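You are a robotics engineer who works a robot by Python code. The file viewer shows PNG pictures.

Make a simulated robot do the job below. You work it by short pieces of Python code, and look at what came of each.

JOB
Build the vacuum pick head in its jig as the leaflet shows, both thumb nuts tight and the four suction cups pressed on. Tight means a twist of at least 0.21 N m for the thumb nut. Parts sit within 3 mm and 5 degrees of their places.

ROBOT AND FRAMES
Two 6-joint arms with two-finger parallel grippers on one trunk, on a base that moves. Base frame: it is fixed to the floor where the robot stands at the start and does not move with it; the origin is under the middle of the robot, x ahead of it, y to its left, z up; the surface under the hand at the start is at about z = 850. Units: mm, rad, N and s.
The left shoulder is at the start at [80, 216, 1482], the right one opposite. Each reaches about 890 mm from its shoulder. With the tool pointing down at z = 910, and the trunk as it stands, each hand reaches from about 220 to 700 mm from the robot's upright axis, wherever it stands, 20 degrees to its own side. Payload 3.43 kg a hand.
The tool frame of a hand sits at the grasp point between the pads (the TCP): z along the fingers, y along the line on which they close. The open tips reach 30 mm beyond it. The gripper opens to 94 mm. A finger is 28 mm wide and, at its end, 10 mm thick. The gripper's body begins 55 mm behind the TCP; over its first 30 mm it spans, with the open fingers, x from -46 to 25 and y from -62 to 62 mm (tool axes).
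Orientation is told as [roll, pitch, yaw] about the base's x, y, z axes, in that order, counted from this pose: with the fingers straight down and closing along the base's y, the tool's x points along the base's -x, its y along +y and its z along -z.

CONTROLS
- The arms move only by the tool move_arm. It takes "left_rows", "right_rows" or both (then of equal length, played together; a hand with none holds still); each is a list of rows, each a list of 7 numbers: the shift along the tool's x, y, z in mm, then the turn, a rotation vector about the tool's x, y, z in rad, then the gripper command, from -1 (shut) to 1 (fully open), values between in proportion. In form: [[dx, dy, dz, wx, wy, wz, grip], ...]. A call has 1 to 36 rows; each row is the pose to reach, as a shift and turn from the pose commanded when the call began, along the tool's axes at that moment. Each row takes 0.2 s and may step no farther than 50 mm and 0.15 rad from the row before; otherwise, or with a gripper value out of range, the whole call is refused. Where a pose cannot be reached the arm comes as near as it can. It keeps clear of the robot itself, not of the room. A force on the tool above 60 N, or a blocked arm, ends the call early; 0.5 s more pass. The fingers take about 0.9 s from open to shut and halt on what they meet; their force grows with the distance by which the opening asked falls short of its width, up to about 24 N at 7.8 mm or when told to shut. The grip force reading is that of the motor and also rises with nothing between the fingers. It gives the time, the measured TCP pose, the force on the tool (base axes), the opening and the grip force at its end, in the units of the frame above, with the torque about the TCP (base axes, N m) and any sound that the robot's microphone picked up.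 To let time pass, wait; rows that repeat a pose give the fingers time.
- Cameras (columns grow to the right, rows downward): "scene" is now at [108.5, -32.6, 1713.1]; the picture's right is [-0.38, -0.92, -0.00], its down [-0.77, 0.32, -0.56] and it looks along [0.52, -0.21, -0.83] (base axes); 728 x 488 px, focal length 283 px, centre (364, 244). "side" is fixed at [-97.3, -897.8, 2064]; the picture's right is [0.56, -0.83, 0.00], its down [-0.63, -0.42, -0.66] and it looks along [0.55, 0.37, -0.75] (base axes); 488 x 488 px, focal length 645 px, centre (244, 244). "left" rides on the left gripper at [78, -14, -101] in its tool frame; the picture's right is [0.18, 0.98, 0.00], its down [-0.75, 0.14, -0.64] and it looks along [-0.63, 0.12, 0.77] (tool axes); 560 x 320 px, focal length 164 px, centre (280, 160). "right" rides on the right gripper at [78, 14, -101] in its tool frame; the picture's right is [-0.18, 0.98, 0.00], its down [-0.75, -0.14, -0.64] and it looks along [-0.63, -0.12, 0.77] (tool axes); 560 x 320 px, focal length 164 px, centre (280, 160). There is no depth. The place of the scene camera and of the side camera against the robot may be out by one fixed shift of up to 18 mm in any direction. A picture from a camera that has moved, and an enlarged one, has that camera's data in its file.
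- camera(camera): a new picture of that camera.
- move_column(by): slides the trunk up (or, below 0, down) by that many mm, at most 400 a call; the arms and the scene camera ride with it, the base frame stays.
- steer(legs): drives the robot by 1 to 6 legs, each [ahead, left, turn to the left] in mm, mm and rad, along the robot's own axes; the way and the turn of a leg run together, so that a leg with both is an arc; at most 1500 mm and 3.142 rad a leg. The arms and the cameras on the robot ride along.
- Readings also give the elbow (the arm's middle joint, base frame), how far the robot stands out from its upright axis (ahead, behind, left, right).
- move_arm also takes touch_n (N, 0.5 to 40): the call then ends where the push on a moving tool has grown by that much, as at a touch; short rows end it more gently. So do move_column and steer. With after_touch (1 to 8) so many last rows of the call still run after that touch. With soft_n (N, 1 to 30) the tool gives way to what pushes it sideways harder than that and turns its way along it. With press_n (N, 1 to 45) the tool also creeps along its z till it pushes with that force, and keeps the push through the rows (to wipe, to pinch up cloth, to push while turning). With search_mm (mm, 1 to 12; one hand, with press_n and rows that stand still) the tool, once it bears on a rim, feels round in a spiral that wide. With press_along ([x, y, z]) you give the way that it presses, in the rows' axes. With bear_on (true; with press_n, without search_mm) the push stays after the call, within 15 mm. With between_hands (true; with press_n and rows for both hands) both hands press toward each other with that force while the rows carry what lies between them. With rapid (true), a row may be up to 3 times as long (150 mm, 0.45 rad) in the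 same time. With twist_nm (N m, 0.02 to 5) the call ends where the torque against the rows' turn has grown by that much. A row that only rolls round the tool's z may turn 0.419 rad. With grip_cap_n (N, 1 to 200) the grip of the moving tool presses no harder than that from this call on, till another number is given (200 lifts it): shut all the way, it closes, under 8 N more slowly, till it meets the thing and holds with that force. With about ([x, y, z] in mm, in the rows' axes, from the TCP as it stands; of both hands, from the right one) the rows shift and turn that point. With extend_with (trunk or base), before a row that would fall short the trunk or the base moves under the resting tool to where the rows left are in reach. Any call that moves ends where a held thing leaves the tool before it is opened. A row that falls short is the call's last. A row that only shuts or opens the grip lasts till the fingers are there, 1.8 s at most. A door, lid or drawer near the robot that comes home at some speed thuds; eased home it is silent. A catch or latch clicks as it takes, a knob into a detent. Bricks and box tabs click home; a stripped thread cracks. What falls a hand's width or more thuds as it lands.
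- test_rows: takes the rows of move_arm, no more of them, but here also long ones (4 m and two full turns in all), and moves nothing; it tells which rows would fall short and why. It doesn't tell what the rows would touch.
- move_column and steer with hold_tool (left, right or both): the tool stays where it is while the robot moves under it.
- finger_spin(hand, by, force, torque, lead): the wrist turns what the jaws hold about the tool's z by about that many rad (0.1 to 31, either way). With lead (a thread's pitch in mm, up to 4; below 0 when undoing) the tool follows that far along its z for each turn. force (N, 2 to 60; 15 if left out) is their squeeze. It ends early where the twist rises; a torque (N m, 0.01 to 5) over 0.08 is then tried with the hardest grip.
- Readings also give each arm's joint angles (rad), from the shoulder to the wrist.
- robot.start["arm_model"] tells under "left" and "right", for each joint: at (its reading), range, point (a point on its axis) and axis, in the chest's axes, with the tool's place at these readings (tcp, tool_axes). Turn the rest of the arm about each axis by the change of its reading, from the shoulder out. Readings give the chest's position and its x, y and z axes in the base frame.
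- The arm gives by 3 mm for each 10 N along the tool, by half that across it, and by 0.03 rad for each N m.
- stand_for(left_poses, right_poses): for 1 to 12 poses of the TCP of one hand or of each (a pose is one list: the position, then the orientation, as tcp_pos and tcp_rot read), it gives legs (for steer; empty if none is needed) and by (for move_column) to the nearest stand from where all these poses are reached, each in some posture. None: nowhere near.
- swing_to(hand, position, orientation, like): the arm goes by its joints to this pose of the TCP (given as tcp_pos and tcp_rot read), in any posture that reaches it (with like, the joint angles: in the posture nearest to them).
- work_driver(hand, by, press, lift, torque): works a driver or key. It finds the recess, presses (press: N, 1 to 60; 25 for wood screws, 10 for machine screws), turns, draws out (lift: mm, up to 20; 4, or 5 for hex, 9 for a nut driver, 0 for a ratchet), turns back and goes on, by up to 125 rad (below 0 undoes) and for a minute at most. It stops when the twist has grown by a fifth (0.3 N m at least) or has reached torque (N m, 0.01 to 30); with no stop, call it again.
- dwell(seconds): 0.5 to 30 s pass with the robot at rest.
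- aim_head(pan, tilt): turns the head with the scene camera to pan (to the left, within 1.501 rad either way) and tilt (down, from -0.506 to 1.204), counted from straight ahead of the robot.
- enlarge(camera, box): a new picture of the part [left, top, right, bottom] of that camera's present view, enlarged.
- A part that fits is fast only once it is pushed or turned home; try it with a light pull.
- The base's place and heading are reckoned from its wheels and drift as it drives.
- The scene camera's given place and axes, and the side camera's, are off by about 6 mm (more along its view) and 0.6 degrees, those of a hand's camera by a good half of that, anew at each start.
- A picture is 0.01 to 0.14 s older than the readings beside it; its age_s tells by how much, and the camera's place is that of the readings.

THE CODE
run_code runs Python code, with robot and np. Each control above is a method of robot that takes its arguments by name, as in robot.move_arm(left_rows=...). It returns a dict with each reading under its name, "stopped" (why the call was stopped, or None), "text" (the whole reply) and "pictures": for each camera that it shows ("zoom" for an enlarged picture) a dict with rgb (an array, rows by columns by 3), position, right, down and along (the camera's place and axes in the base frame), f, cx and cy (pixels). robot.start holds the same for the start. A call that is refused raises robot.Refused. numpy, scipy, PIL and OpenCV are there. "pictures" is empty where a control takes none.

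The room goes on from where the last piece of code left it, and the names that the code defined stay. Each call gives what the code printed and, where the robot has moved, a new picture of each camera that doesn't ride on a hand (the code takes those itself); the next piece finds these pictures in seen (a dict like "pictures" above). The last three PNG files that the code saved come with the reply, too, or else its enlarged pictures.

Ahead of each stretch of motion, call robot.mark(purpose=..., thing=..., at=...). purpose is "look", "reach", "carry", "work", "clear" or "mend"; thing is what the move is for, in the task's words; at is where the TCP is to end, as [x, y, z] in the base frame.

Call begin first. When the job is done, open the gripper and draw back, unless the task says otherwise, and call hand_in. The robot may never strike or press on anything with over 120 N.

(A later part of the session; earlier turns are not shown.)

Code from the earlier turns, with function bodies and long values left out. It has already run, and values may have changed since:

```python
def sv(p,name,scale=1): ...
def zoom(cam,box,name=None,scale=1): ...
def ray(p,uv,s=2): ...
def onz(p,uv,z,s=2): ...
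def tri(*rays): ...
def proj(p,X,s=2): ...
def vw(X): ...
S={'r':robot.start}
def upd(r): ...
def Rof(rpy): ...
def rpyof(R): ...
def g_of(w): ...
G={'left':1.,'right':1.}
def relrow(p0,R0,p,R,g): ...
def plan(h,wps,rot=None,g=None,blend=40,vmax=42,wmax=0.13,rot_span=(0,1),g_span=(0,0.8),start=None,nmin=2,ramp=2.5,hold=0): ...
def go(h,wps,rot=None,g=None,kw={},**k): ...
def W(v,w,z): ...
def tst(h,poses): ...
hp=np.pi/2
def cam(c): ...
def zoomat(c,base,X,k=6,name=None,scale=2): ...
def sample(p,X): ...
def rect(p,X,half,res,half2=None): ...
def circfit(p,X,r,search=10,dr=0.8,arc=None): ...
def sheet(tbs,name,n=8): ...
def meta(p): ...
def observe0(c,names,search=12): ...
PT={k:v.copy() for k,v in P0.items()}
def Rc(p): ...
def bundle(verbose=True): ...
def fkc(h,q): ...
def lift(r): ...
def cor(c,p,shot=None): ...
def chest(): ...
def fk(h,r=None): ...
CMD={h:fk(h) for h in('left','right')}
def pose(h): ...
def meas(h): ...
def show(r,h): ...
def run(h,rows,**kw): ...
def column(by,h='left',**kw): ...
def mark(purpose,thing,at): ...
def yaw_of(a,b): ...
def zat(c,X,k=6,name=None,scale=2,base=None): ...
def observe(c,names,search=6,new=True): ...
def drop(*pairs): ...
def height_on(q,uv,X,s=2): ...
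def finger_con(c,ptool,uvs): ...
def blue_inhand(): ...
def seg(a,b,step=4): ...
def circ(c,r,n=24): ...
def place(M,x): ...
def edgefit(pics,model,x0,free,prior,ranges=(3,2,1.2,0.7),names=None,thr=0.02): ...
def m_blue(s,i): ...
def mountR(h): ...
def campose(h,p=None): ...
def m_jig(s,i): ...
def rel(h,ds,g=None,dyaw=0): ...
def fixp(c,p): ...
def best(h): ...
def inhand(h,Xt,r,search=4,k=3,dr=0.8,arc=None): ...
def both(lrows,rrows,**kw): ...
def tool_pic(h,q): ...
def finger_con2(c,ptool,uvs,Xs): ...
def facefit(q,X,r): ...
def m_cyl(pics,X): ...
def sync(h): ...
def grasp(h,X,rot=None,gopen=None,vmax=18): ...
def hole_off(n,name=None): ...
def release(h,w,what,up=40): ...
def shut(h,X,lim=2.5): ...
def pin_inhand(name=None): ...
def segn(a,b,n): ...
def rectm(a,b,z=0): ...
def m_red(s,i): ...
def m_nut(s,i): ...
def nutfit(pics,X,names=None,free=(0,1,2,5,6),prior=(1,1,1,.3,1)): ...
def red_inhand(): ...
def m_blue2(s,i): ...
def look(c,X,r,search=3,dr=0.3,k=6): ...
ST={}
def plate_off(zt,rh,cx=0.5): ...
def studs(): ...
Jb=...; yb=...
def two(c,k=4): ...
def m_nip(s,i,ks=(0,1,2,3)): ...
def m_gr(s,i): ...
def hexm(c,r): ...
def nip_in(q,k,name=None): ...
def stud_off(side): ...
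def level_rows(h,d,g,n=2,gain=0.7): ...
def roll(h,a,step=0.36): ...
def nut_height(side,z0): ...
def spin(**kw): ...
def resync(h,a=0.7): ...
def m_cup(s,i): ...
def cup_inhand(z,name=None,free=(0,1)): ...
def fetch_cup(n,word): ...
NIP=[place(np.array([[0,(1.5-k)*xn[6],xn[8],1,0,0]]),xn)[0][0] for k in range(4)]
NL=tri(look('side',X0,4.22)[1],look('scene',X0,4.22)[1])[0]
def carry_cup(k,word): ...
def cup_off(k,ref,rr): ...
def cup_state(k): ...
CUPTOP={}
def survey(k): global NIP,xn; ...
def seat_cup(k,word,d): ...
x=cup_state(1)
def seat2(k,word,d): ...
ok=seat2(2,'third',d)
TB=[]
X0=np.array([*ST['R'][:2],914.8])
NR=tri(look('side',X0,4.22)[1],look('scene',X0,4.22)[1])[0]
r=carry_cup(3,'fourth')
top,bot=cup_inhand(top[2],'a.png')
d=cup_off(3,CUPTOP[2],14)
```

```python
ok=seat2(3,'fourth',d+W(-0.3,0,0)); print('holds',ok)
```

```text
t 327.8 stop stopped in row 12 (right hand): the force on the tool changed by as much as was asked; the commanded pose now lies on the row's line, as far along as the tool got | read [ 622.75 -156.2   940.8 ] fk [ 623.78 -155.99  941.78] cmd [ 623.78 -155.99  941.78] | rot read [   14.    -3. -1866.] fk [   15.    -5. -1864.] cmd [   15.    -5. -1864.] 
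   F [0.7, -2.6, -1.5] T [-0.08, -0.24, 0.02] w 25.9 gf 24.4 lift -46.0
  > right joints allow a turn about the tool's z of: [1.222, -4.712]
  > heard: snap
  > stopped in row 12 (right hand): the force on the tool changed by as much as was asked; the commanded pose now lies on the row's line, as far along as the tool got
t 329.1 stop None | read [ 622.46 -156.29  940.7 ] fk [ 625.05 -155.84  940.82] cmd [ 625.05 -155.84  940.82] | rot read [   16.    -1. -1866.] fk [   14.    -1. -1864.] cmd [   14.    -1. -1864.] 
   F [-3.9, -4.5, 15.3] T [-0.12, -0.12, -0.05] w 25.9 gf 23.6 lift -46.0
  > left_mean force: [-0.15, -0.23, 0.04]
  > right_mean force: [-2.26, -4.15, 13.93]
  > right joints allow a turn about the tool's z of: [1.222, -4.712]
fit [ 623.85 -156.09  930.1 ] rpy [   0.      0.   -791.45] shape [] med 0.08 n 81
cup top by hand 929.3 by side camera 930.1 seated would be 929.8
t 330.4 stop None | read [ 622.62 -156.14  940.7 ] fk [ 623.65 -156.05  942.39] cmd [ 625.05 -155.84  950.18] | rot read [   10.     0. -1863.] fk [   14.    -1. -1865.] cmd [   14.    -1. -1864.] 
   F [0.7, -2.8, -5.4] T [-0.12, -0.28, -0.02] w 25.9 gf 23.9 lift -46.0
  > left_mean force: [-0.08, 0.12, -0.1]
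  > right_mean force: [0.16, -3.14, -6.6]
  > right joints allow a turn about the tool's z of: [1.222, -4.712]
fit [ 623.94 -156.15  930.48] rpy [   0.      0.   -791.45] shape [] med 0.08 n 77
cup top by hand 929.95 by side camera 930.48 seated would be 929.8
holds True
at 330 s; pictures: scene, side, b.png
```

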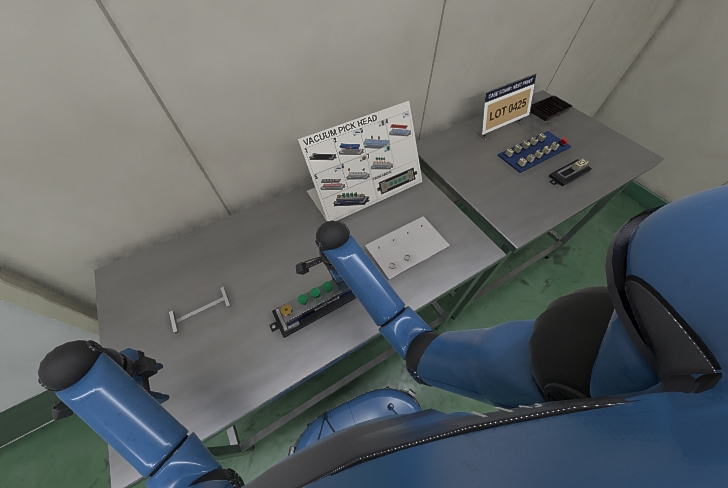

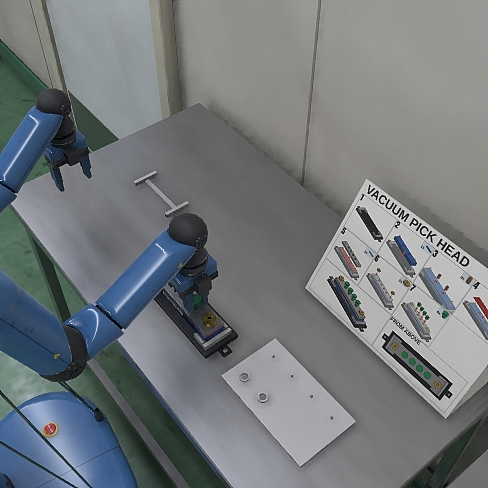

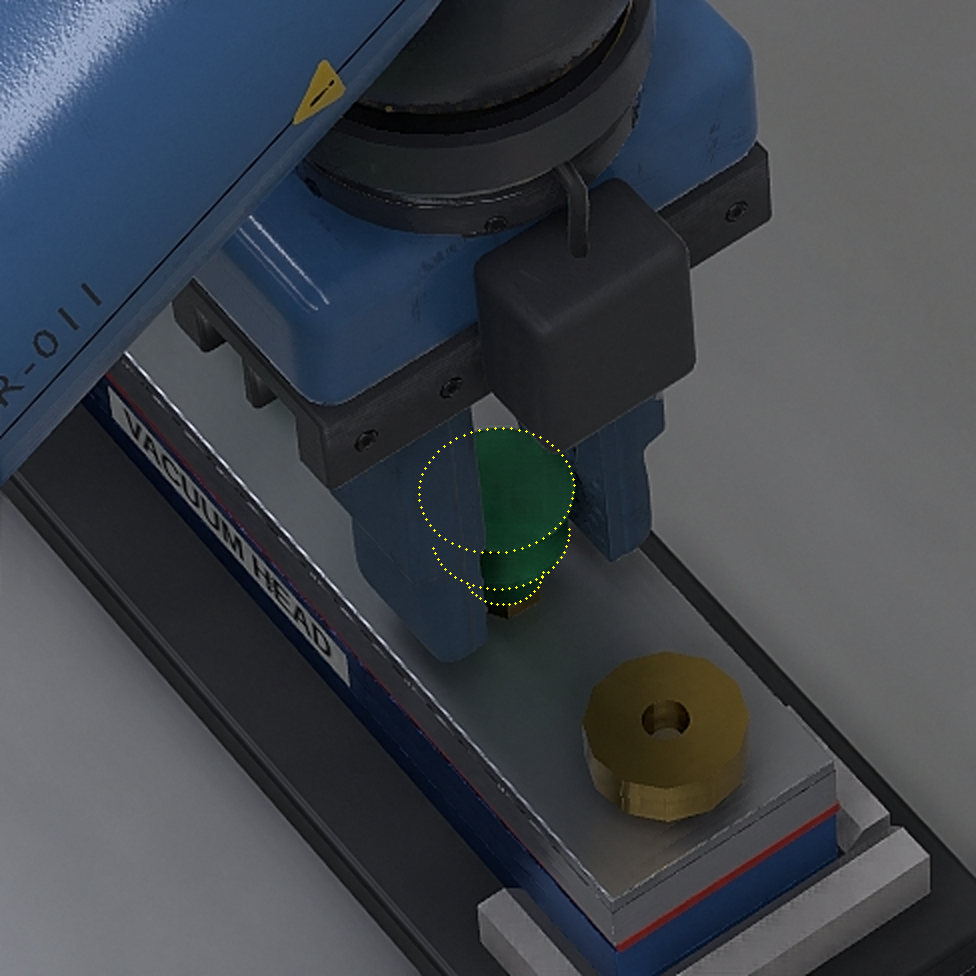

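```python
Xp=W(560,-540,990); mark('clear','finished vacuum pick head',Xp)
r=run('right',rel('right',[[0,0,-2]]*2,[-1,g_of(46)]))
resync('right',1.0); t=pose('right')[0]
r=go('right',[[t[0],t[1],990],Xp],[0,0,yb-hp],1.0,blend=25,vmax=40,ramp=3)
TB=[]
for k in range(4):
    X0=np.array([*NIP[k][:2],929.9]); c,e=tri(look('side',X0,14,2)[1],look('scene',X0,14,2)[1]); print('cup',k,vw(c),e)
for n,X0 in(('L',NL),('R',NR)): print('nut',n,vw(tri(look('side',X0,4.22)[1],look('scene',X0,4.22)[1])[0]))
for n in('ring1','ring2'): print(n,'moved',vw(look('scene',PT[n],7.85,4)[0]-PT[n]))
print('jig centre',vw((PT['boltL']+PT['boltR'])/2),yaw_of('boltL','boltR'))
pics=two(Jb+[0,0,20],4); sv(pics[0],'a.png',2); sv(pics[1],'b.png',2); sheet(TB,'c.png')
```

```text
t 331.5 stop None | read [ 623.07 -154.21  943.5 ] fk [ 623.9  -154.82  942.24] cmd [ 625.05 -155.84  948.18] | rot read [    6.     3. -1866.] fk [    7.     4. -1864.] cmd [   14.    -1. -1864.] 
   F [-0.6, 0.0, -0.2] T [-0.02, -0.01, -0.01] w 45.9 gf 0.0 lift -46.0
  > right joints allow a turn about the tool's z of: [1.222, -4.712]
t 332.7 stop None | read [ 622.1  -174.12  986.6 ] fk [ 621.61 -175.07  986.15] cmd [ 560. -540.  990.] | rot read [    6.     3. -1866.] fk [    5.     3. -1864.] cmd [    0.     0. -1862.] 
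   F [0.4, -0.5, -0.3] T [-0.04, -0.01, -0.01] w 54.0 gf 0.0 lift -46.0
  > right hand out of reach, approached as far as the arm can: row 3 (row 3: joint 5 at its end (1 is at the shoulder); short by 5.0 mm and 0.0 rad)
  > right joints allow a turn about the tool's z of: [1.222, -4.538]
cup 0 [623.58 -41.77 931.04] [0.9, 0.9]
cup 1 [623.54 -79.86 929.65] [0.1, 0.1]
cup 2 [ 624.   -118.03  928.32] [0.3, 0.3]
cup 3 [ 624.17 -155.86  929.6 ] [0.1, 0.1]
nut L [623.5    9.4  911.71]
nut R [ 626.67 -204.53  911.95]
ring1 moved [ 0.15 -0.01  0.  ]
ring2 moved [0.01 0.11 0.  ]
jig centre [623.8  -98.95 855.37] -0.2947969351019015
at 333 s; pictures: scene, side, a.png, b.png, c.png
```

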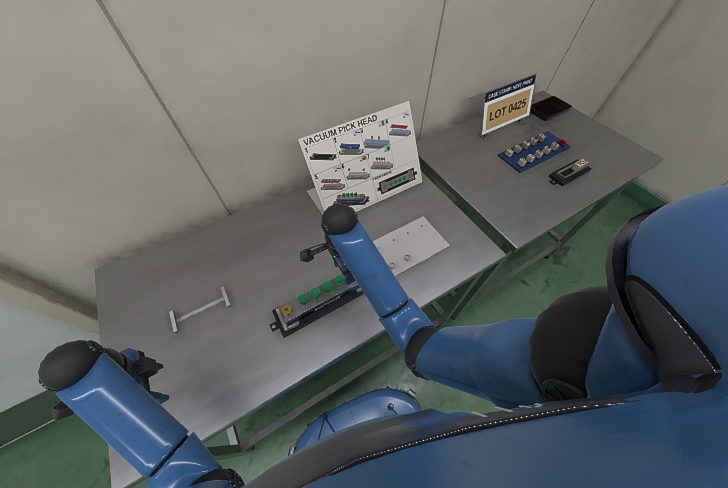

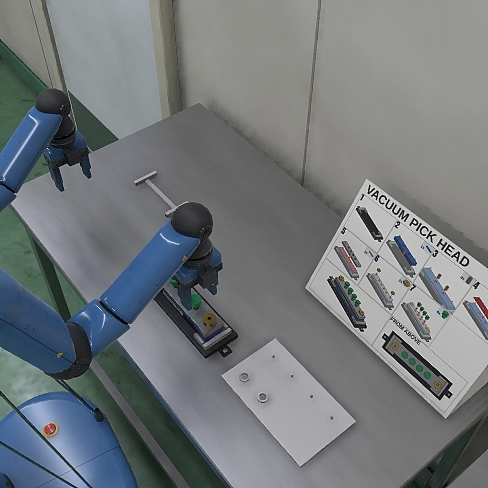

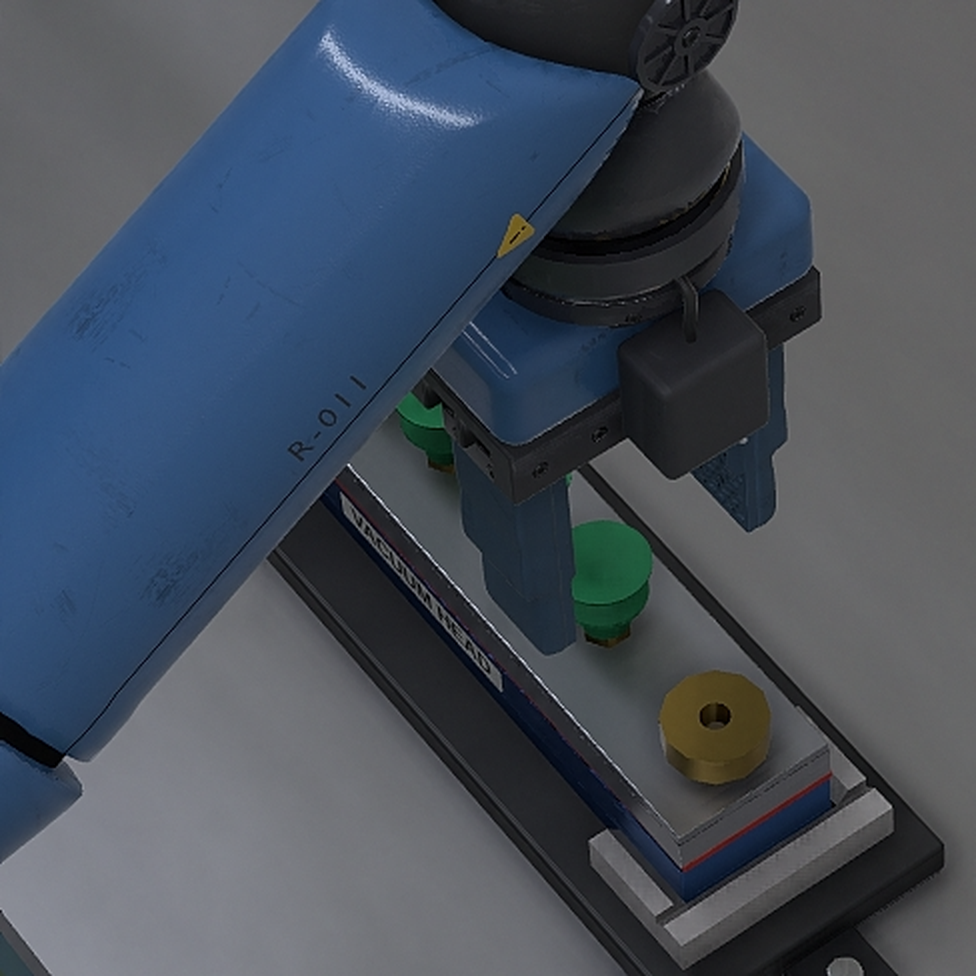

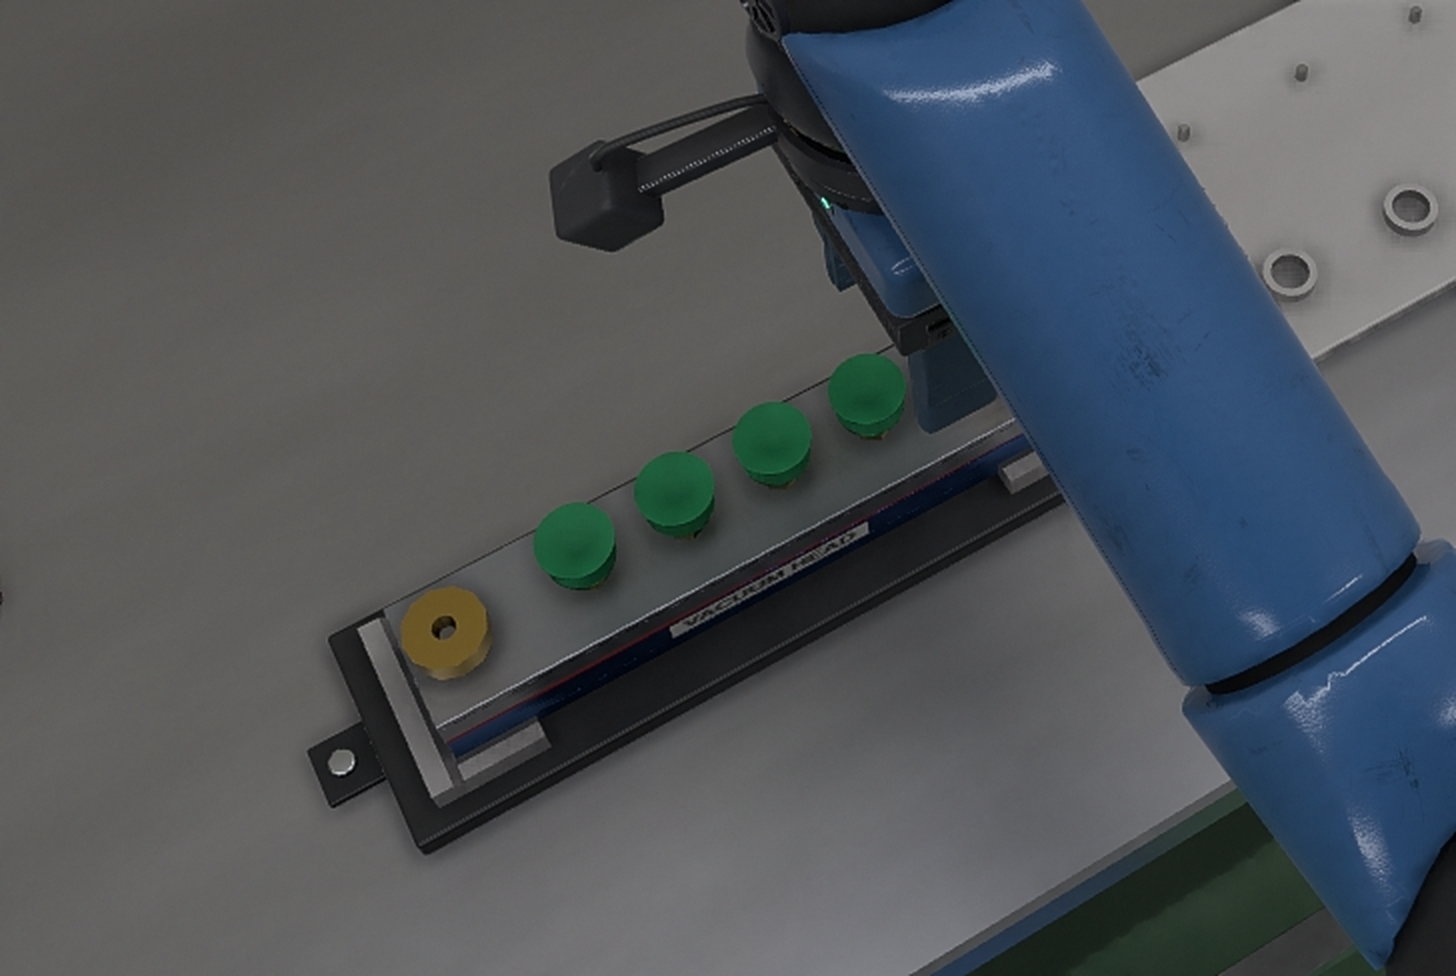

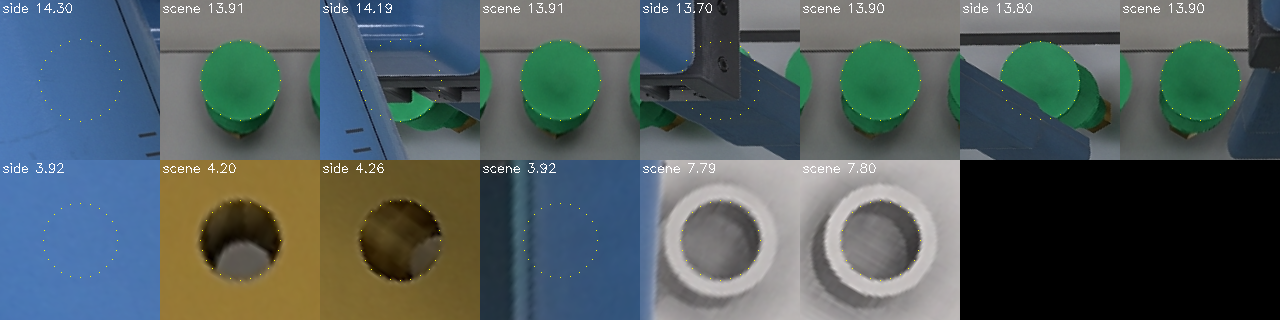

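```python
resync('right',1.0); G['right']=g_of(54); Xp=W(640,-590,980)
rows=plan('right',[W(650,-300,980),Xp],None,1.0,blend=100,vmax=42,ramp=2.5)
tt=robot.test_rows(right_rows=rows)['text']; print(tt)
if 'every row' in tt:
    mark('clear','finished vacuum pick head',Xp); r=run('right',rows)
TB=[]
for k in range(4):
    X0=np.array([*NIP[k][:2],929.9]); c,e=tri(look('side',X0,14,2)[1],look('scene',X0,14,2)[1]); print('cup',k,vw(c),e)
for n,X0 in(('L',NL),('R',NR)): print('nut',n,vw(tri(look('side',X0,4.22)[1],look('scene',X0,4.22)[1])[0]))
pics=two(Jb+[0,0,20],4); sv(pics[0],'a.png',2); sv(pics[1],'b.png',2); sheet(TB,'c.png')
```

```text
every row is in reach
t 335.7 stop None | read [ 640.62 -588.59  981.4 ] fk [ 641.36 -588.81  980.88] cmd [ 640. -590.  980.] | rot read [    6.     2. -1859.] fk [    5.     2. -1859.] cmd [    5.     4. -1865.] 
   F [0.1, 0.3, 1.0] T [0.0, 0.01, -0.04] w 93.8 gf 0.0 lift -46.0
  > right joints allow a turn about the tool's z of: [2.094, -3.84]
cup 0 [623.04 -41.89 930.03] [0.0, 0.0]
cup 1 [623.26 -79.85 930.01] [0.0, 0.0]
cup 2 [ 623.44 -117.82  930.01] [0.0, 0.0]
cup 3 [ 623.81 -155.82  929.98] [0.0, 0.0]
nut L [623.07   9.37 914.91]
nut R [ 624.38 -206.68  914.99]
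at 336 s; pictures: scene, side, a.png, b.png, c.png
```

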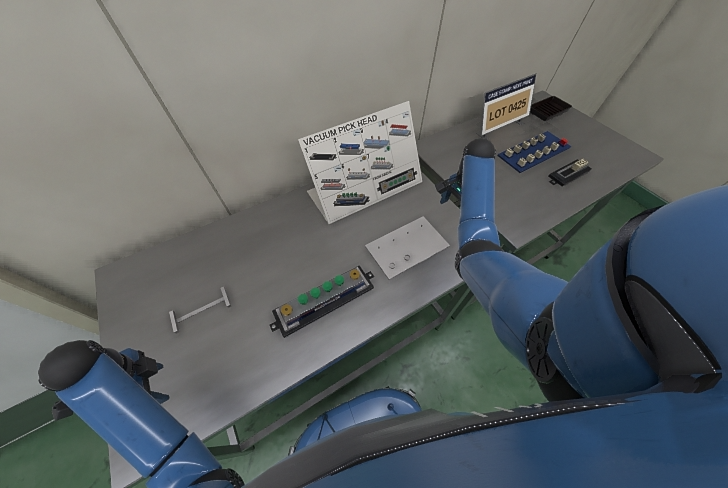

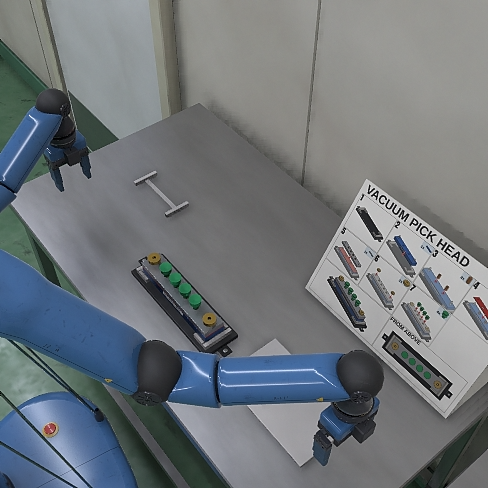

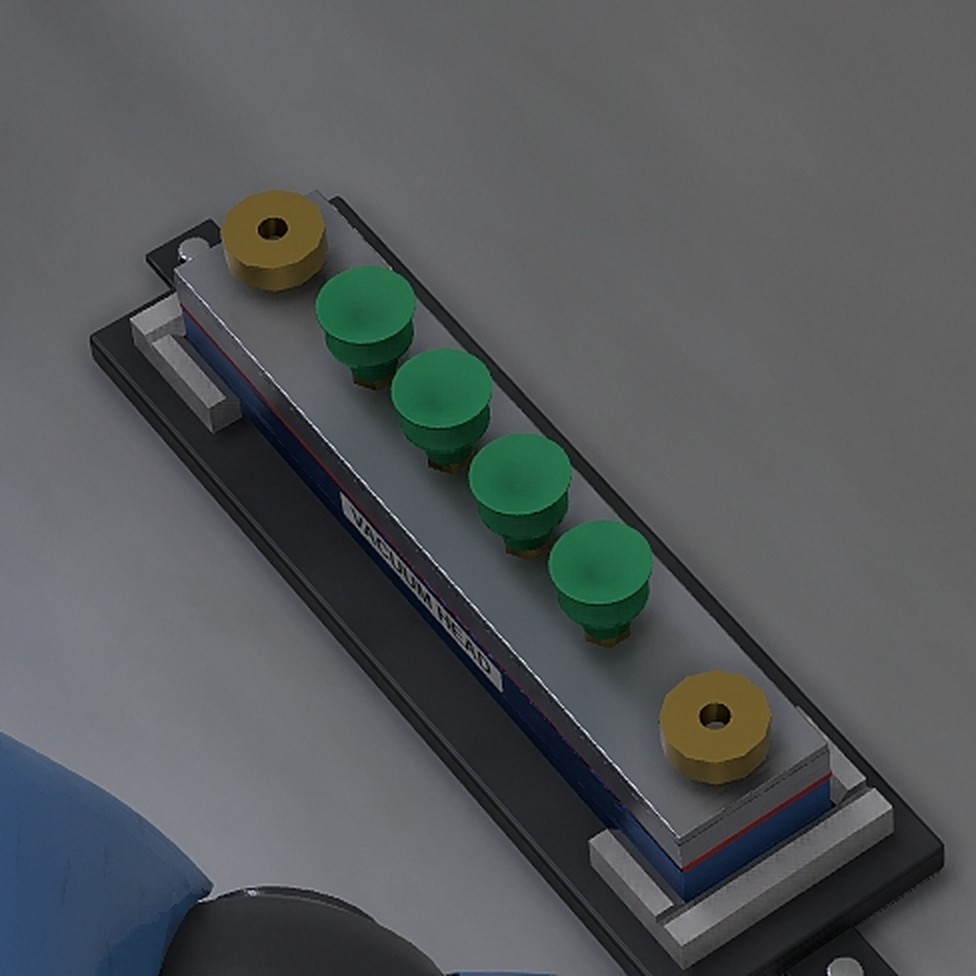

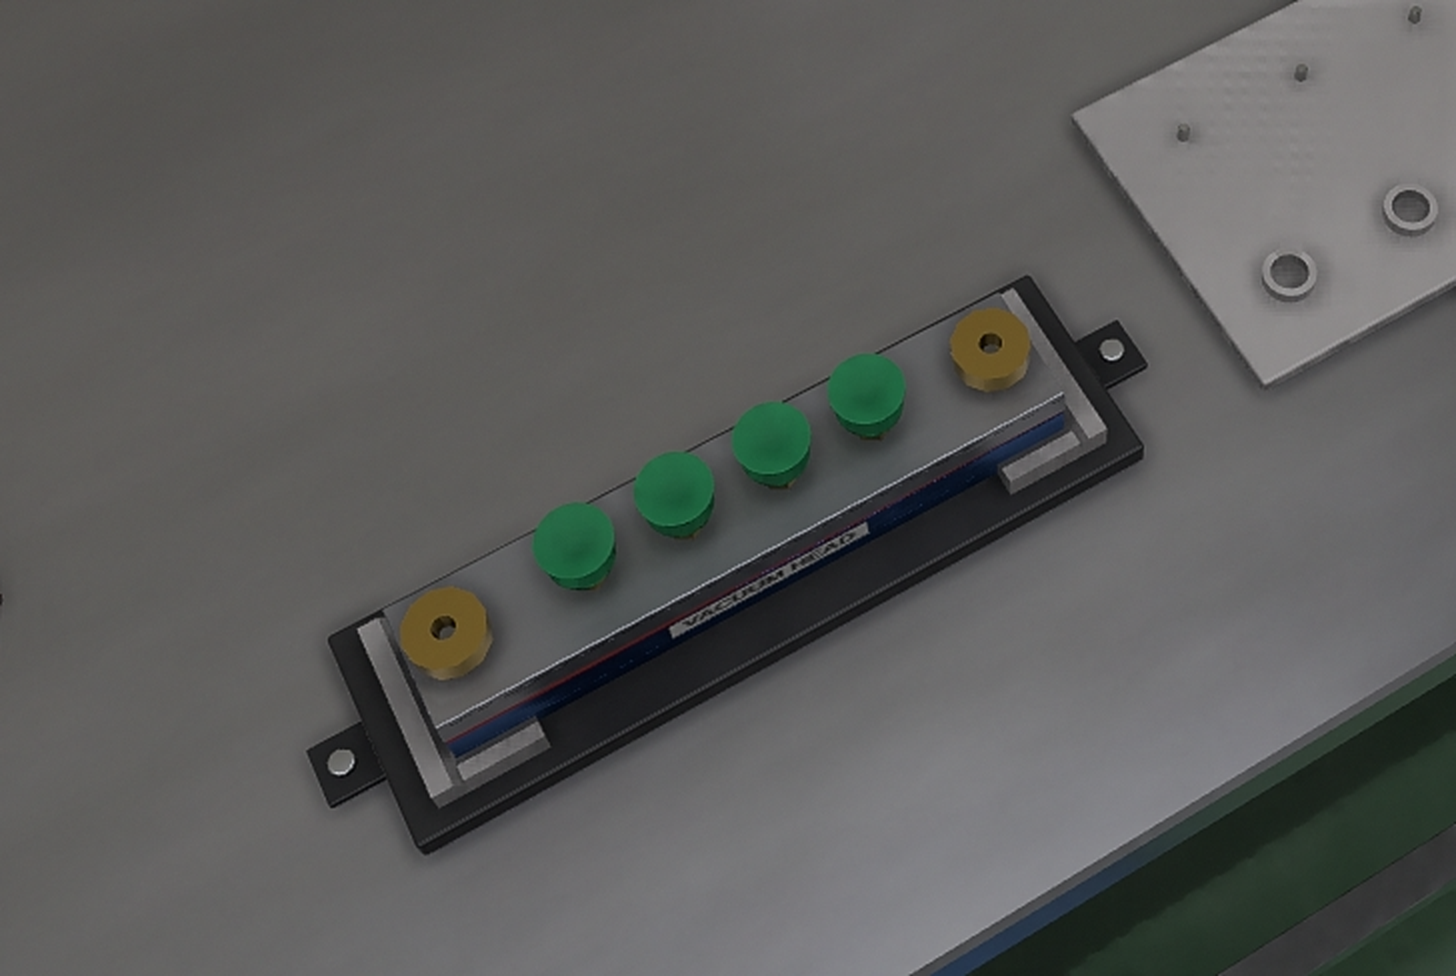

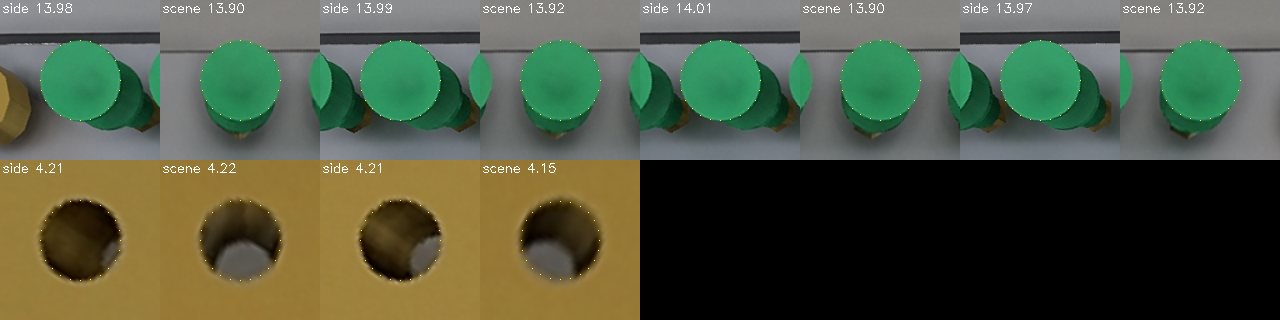

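```python
NL=tri(look('side',NL,4.22)[1],look('scene',NL,4.22)[1])[0]
nA=nutfit(two(NL,6),NL)
resync('left',0.7); X=np.array([NL[0],NL[1],936.3])
mark('reach','first thumb nut',X)
rows=plan('left',[[X[0],X[1],968],X],[0,0,nA[5]-hp],g_of(44),blend=25,vmax=38,ramp=3.5,rot_span=(0,.7))
tt=robot.test_rows(left_rows=rows)['text']; print(len(rows),tt)
if 'every row' in tt:
    r=run('left',rows)
    t,R=best('left'); a=inhand('left',R.T@(NL-t),4.22,k=5,dr=0.3); d=R@a[0]; d[2]=X[2]-t[2]; print('to go',vw(d))
    if np.linalg.norm(d)<4:
        d=d*0.7
        mark('work','first thumb nut: confirm it is tight',X)
        r=run('left',rel('left',[d,d],[g_of(38),-1]))
        r=run('left',[[0,0,0,0,0,0.015*k,-1] for k in range(1,31)],twist_nm=0.3)
zat('left',NL,3,'a.png')
```

```text
harmonic 0.171 -0.122
fit [623.08   9.35 914.87] rpy [   0.      0.   -108.19] shape [14.97] med 0.03 n 192
13 every row is in reach
t 338.7 stop None | read [625.05   9.64 934.1 ] fk [624.62   9.47 935.14] cmd [623.07   9.37 936.3 ] | rot read [   -1.     0. -1679.] fk [    0.    -3. -1680.] cmd [    0.     0. -1679.] 
   F [-1.5, 0.4, 0.0] T [-0.01, -0.01, -0.01] w 45.0 gf 0.0 lift -46.0
  > left joints allow a turn about the tool's z of: [2.094, -3.84]
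to go [-1.61 -0.7   1.68]
t 339.8 stop None | read [623.95   9.82 937.4 ] fk [622.39   9.8  936.36] cmd [621.94   8.89 937.48] | rot read [   -1.     0. -1681.] fk [   -1.    -2. -1682.] cmd [    0.     0. -1679.] 
   F [-0.2, 0.5, 1.2] T [0.04, -0.03, -0.04] w 28.1 gf 23.9 lift -46.0
  > left joints allow a turn about the tool's z of: [2.094, -3.84]
t 342.6 stop stopped in row 10 (left hand): the torque grew by the amount asked; the commanded pose is now the measured one | read [622.5    8.42 937.7 ] fk [623.4    8.55 936.89] cmd [623.4    8.55 936.89] | rot read [   -5.     0. -1811.] fk [   -4.    -1. -1810.] cmd [   -4.    -1. -1810.] 
   F [-0.8, 1.2, -0.7] T [-0.04, 0.08, -0.08] w 27.3 gf 24.4 lift -46.0
  > left joints allow a turn about the tool's z of: [1.92, -3.84]
  > stopped in row 10 (left hand): the torque grew by the amount asked; the commanded pose is now the measured one
at 343 s; pictures: scene, side, a.png
```

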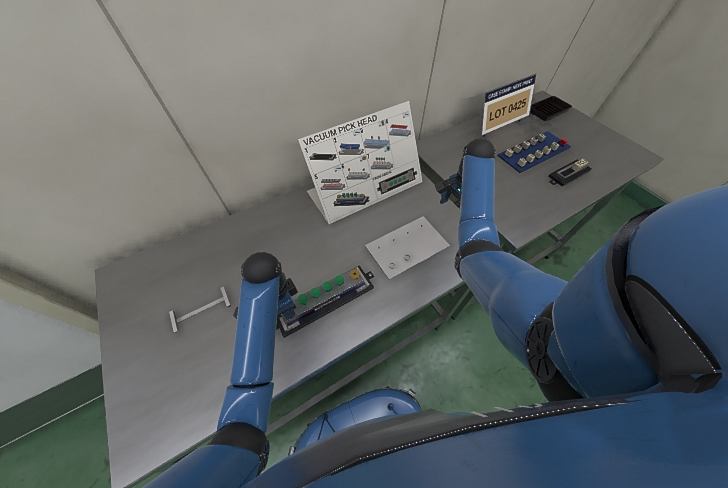

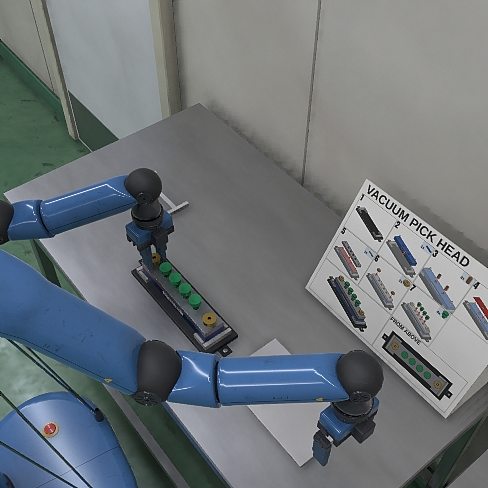

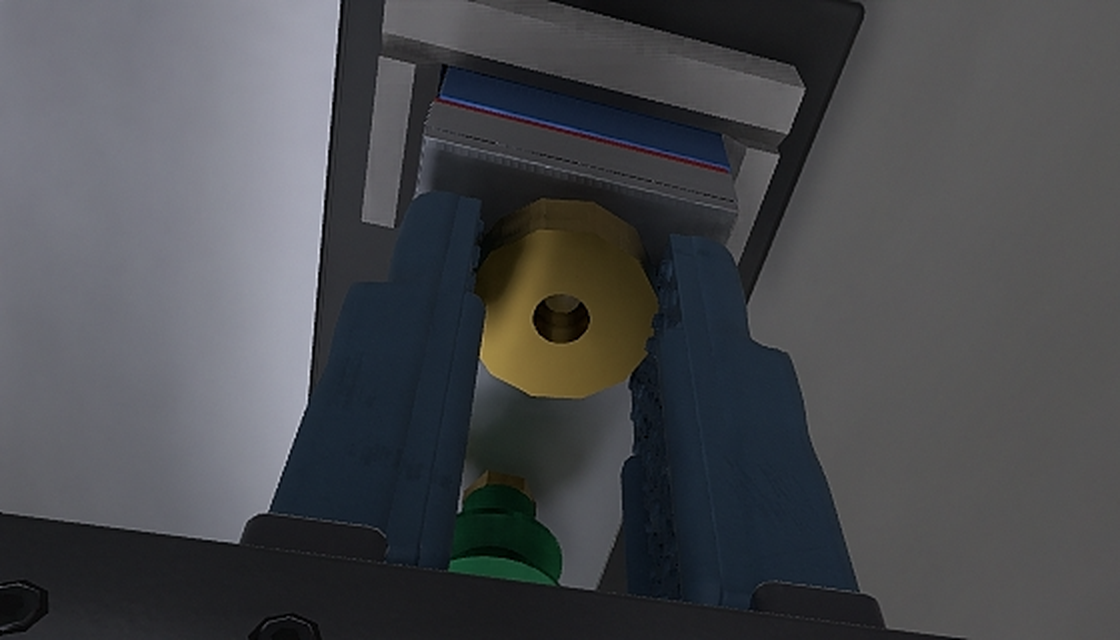

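```python
def nut_angle(h,X):
    t,R=best(h); a=inhand(h,R.T@(X-t),4.22,k=5,dr=0.3); X1=t+R@a[0]
    return nutfit([cor(h,zat(h,X1,4))],X1,['a.png'],free=(0,1,5),prior=(1,1,.3))[5]
a1=nut_angle('left',NL)
r=run('left',[[0,0,0,0,0,a,-1] for a in (0.012,0.024,0.036,0.036,0.036)])
a2=nut_angle('left',NL); print(nA[5],a1,a2)
```

```text
harmonic 0.059 -0.125
fit [622.88   9.17 914.91] rpy [   0.     0.  -119.7] shape [15.] med 0.07 n 87
t 343.7 stop None | read [622.53   8.33 937.7 ] fk [623.49   8.72 936.88] cmd [623.4    8.55 936.89] | rot read [   -3.    -2. -1835.] fk [   -4.    -0. -1833.] cmd [   -4.    -1. -1846.] 
   F [-0.8, 0.8, 0.8] T [0.09, -0.06, 0.19] w 27.3 gf 24.4 lift -46.0
  > left_mean force: [-0.73, 0.94, 0.06]
  > right_mean force: [0.38, -0.22, 0.1]
  > left joints allow a turn about the tool's z of: [1.92, -4.014]
harmonic 0.061 -0.134
fit [622.92   8.93 914.91] rpy [   0.      0.   -126.99] shape [15.] med 0.08 n 90
-0.1081942655233927 -0.11969733057097358 -0.1269933906593057
at 344 s; pictures: scene, side, a.png
```

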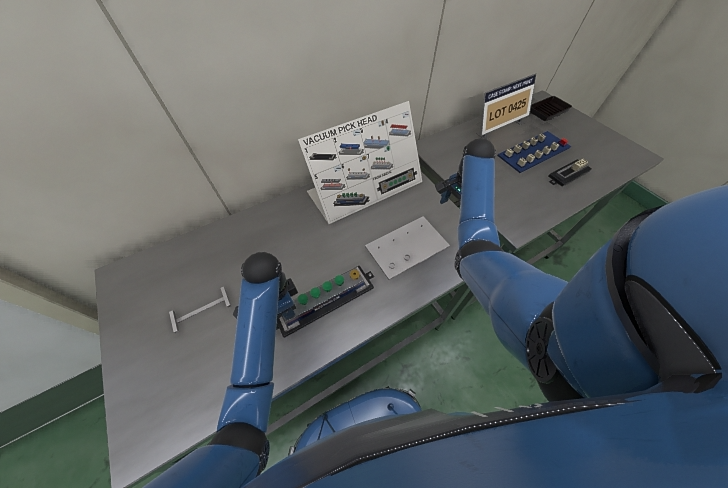

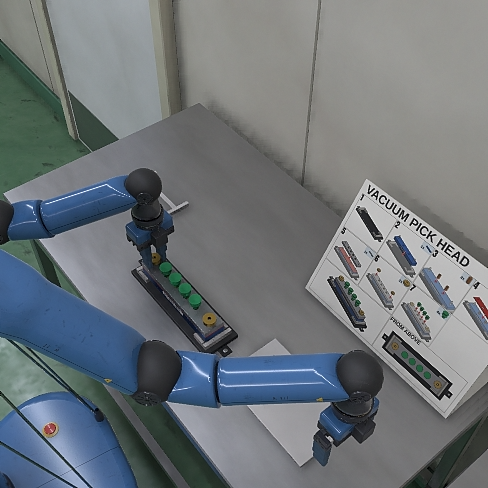

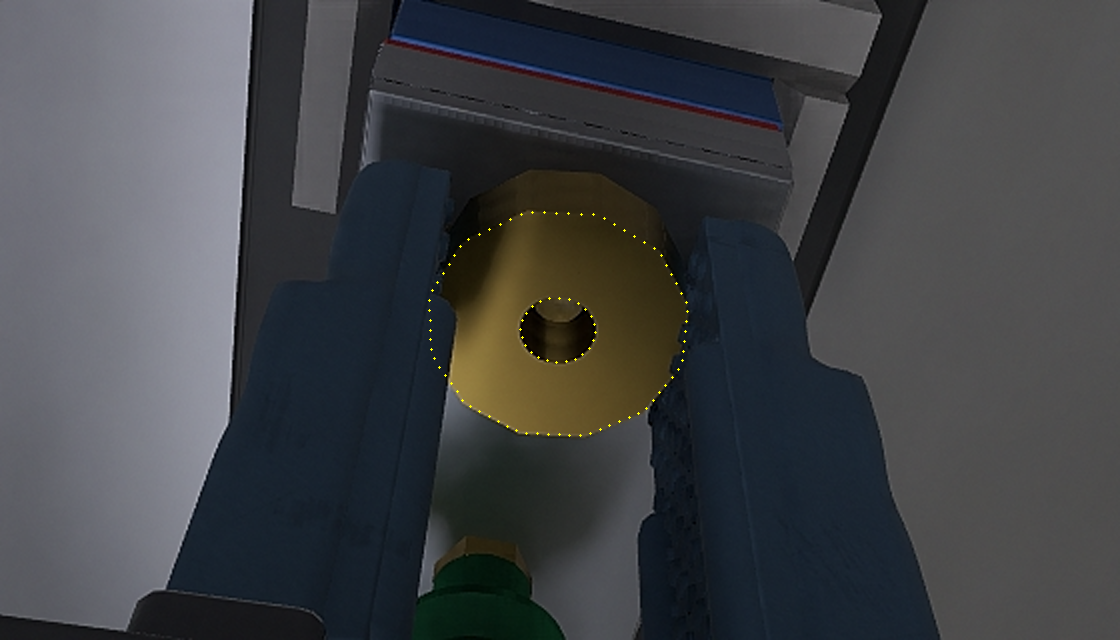

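```python
r=run('left',[[0,0,0,0,0,a,-1] for a in (0.04,0.09,0.15,0.21,0.27)],twist_nm=0.17)
a3=nut_angle('left',NL); print(a2,a3)
```

```text
t 344.8 stop stopped in row 3 (left hand): the torque grew by the amount asked; the commanded pose is now the measured one | read [622.4    8.08 937.7 ] fk [623.09   8.02 936.88] cmd [623.09   8.02 936.88] | rot read [   -6.     0. -1912.] fk [   -4.    -0. -1912.] cmd [   -4.    -0. -1912.] 
   F [0.1, -0.3, 0.9] T [0.05, -0.02, -0.23] w 27.3 gf 24.1 lift -46.0
  > left joints allow a turn about the tool's z of: [1.92, -4.014]
  > stopped in row 3 (left hand): the torque grew by the amount asked; the commanded pose is now the measured one
harmonic 0.053 -0.215
fit [623.02   9.25 914.91] rpy [   0.      0.   -200.91] shape [15.] med 0.09 n 92
-0.1269933906593057 -0.20090557725306063
at 345 s; pictures: scene, side, a.png
```

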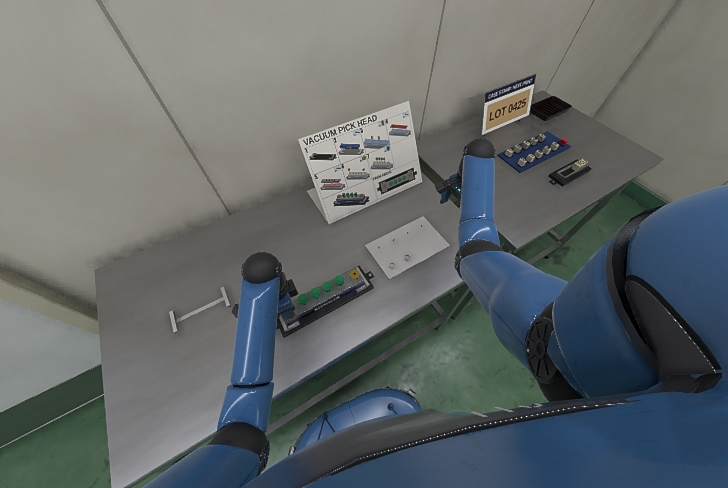

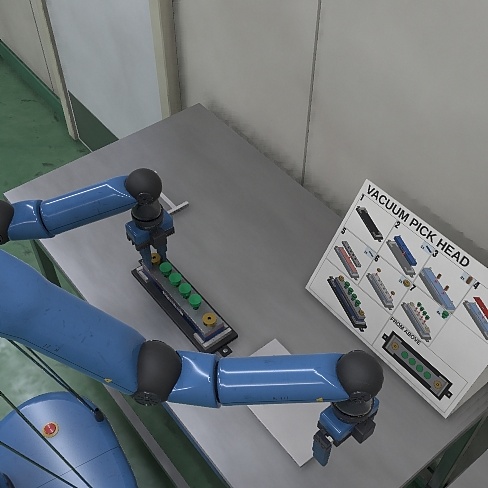

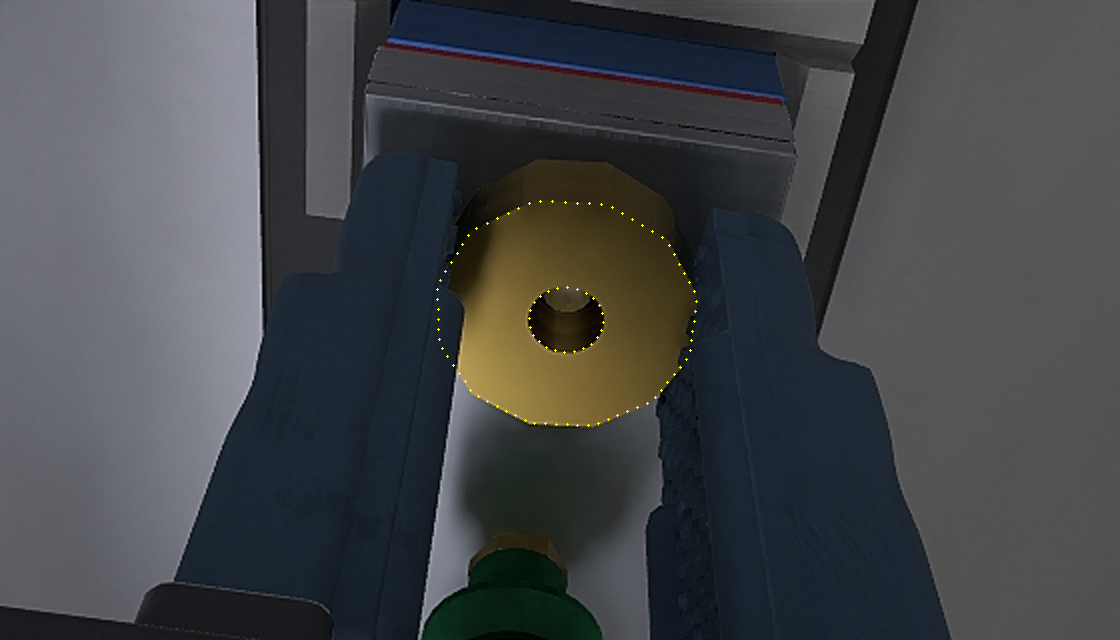

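```python
Xp=W(600,330,965); mark('clear','finished vacuum pick head',Xp)
r=run('left',[[0,0,0,0,0,0.015,-1],[0,0,0,0,0,0.015,g_of(44)]])
resync('left',1.0); t=pose('left')[0]
rows=plan('left',[[t[0],t[1],965],Xp],None,1.0,blend=18,vmax=42,ramp=2.5,g_span=(.2,.9))
tt=robot.test_rows(left_rows=rows)['text']; print(tt)
if 'every row' in tt: r=run('left',rows)
TB=[]
for k in range(4):
    X0=np.array([*NIP[k][:2],929.9]); c,e=tri(look('side',X0,14,2)[1],look('scene',X0,14,2)[1]); print('cup',k,vw(c),e)
for n,X0 in(('L',NL),('R',NR)):
    c=tri(look('side',X0,4.22)[1],look('scene',X0,4.22)[1])[0]; print('nut',n,vw(c)); nutfit(two(c,6),c)
pics=two(Jb+[0,0,20],4); sv(pics[0],'a.png',2); sv(pics[1],'b.png',2)
```

```text
t 345.4 stop None | read [622.75   7.97 937.3 ] fk [622.96   8.1  936.56] cmd [623.09   8.02 936.88] | rot read [   -5.     2. -1916.] fk [   -4.     0. -1917.] cmd [   -4.    -0. -1927.] 
   F [-0.5, 0.3, 0.1] T [-0.01, -0.02, 0.0] w 44.3 gf 0.1 lift -46.0
  > left joints allow a turn about the tool's z of: [1.92, -4.014]
every row is in reach
t 347.9 stop None | read [598.86 331.95 964.9 ] fk [599.29 332.21 965.08] cmd [600. 330. 965.] | rot read [   -5.     2. -1916.] fk [   -5.     1. -1919.] cmd [   -4.     0. -1918.] 
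   F [0.4, 0.4, -0.2] T [-0.02, -0.02, -0.01] w 93.8 gf 0.1 lift -46.0
  > left joints allow a turn about the tool's z of: [0.873, -4.887]
cup 0 [623.19 -41.9  930.01] [0.0, 0.0]
cup 1 [623.36 -79.84 930.05] [0.0, 0.0]
cup 2 [ 623.55 -117.83  930.02] [0.0, 0.0]
cup 3 [ 623.85 -155.82  929.98] [0.0, 0.0]
nut L [623.17   9.3  914.95]
harmonic 0.159 -0.19
fit [623.16   9.32 914.88] rpy [   0.      0.   -200.01] shape [14.98] med 0.03 n 192
nut R [ 624.38 -206.7   915.07]
harmonic 0.195 -0.143
fit [ 624.37 -206.69  914.96] rpy [   0.     0.  -145.3] shape [14.97] med 0.05 n 192
at 348 s; pictures: scene, side, a.png, b.png
```

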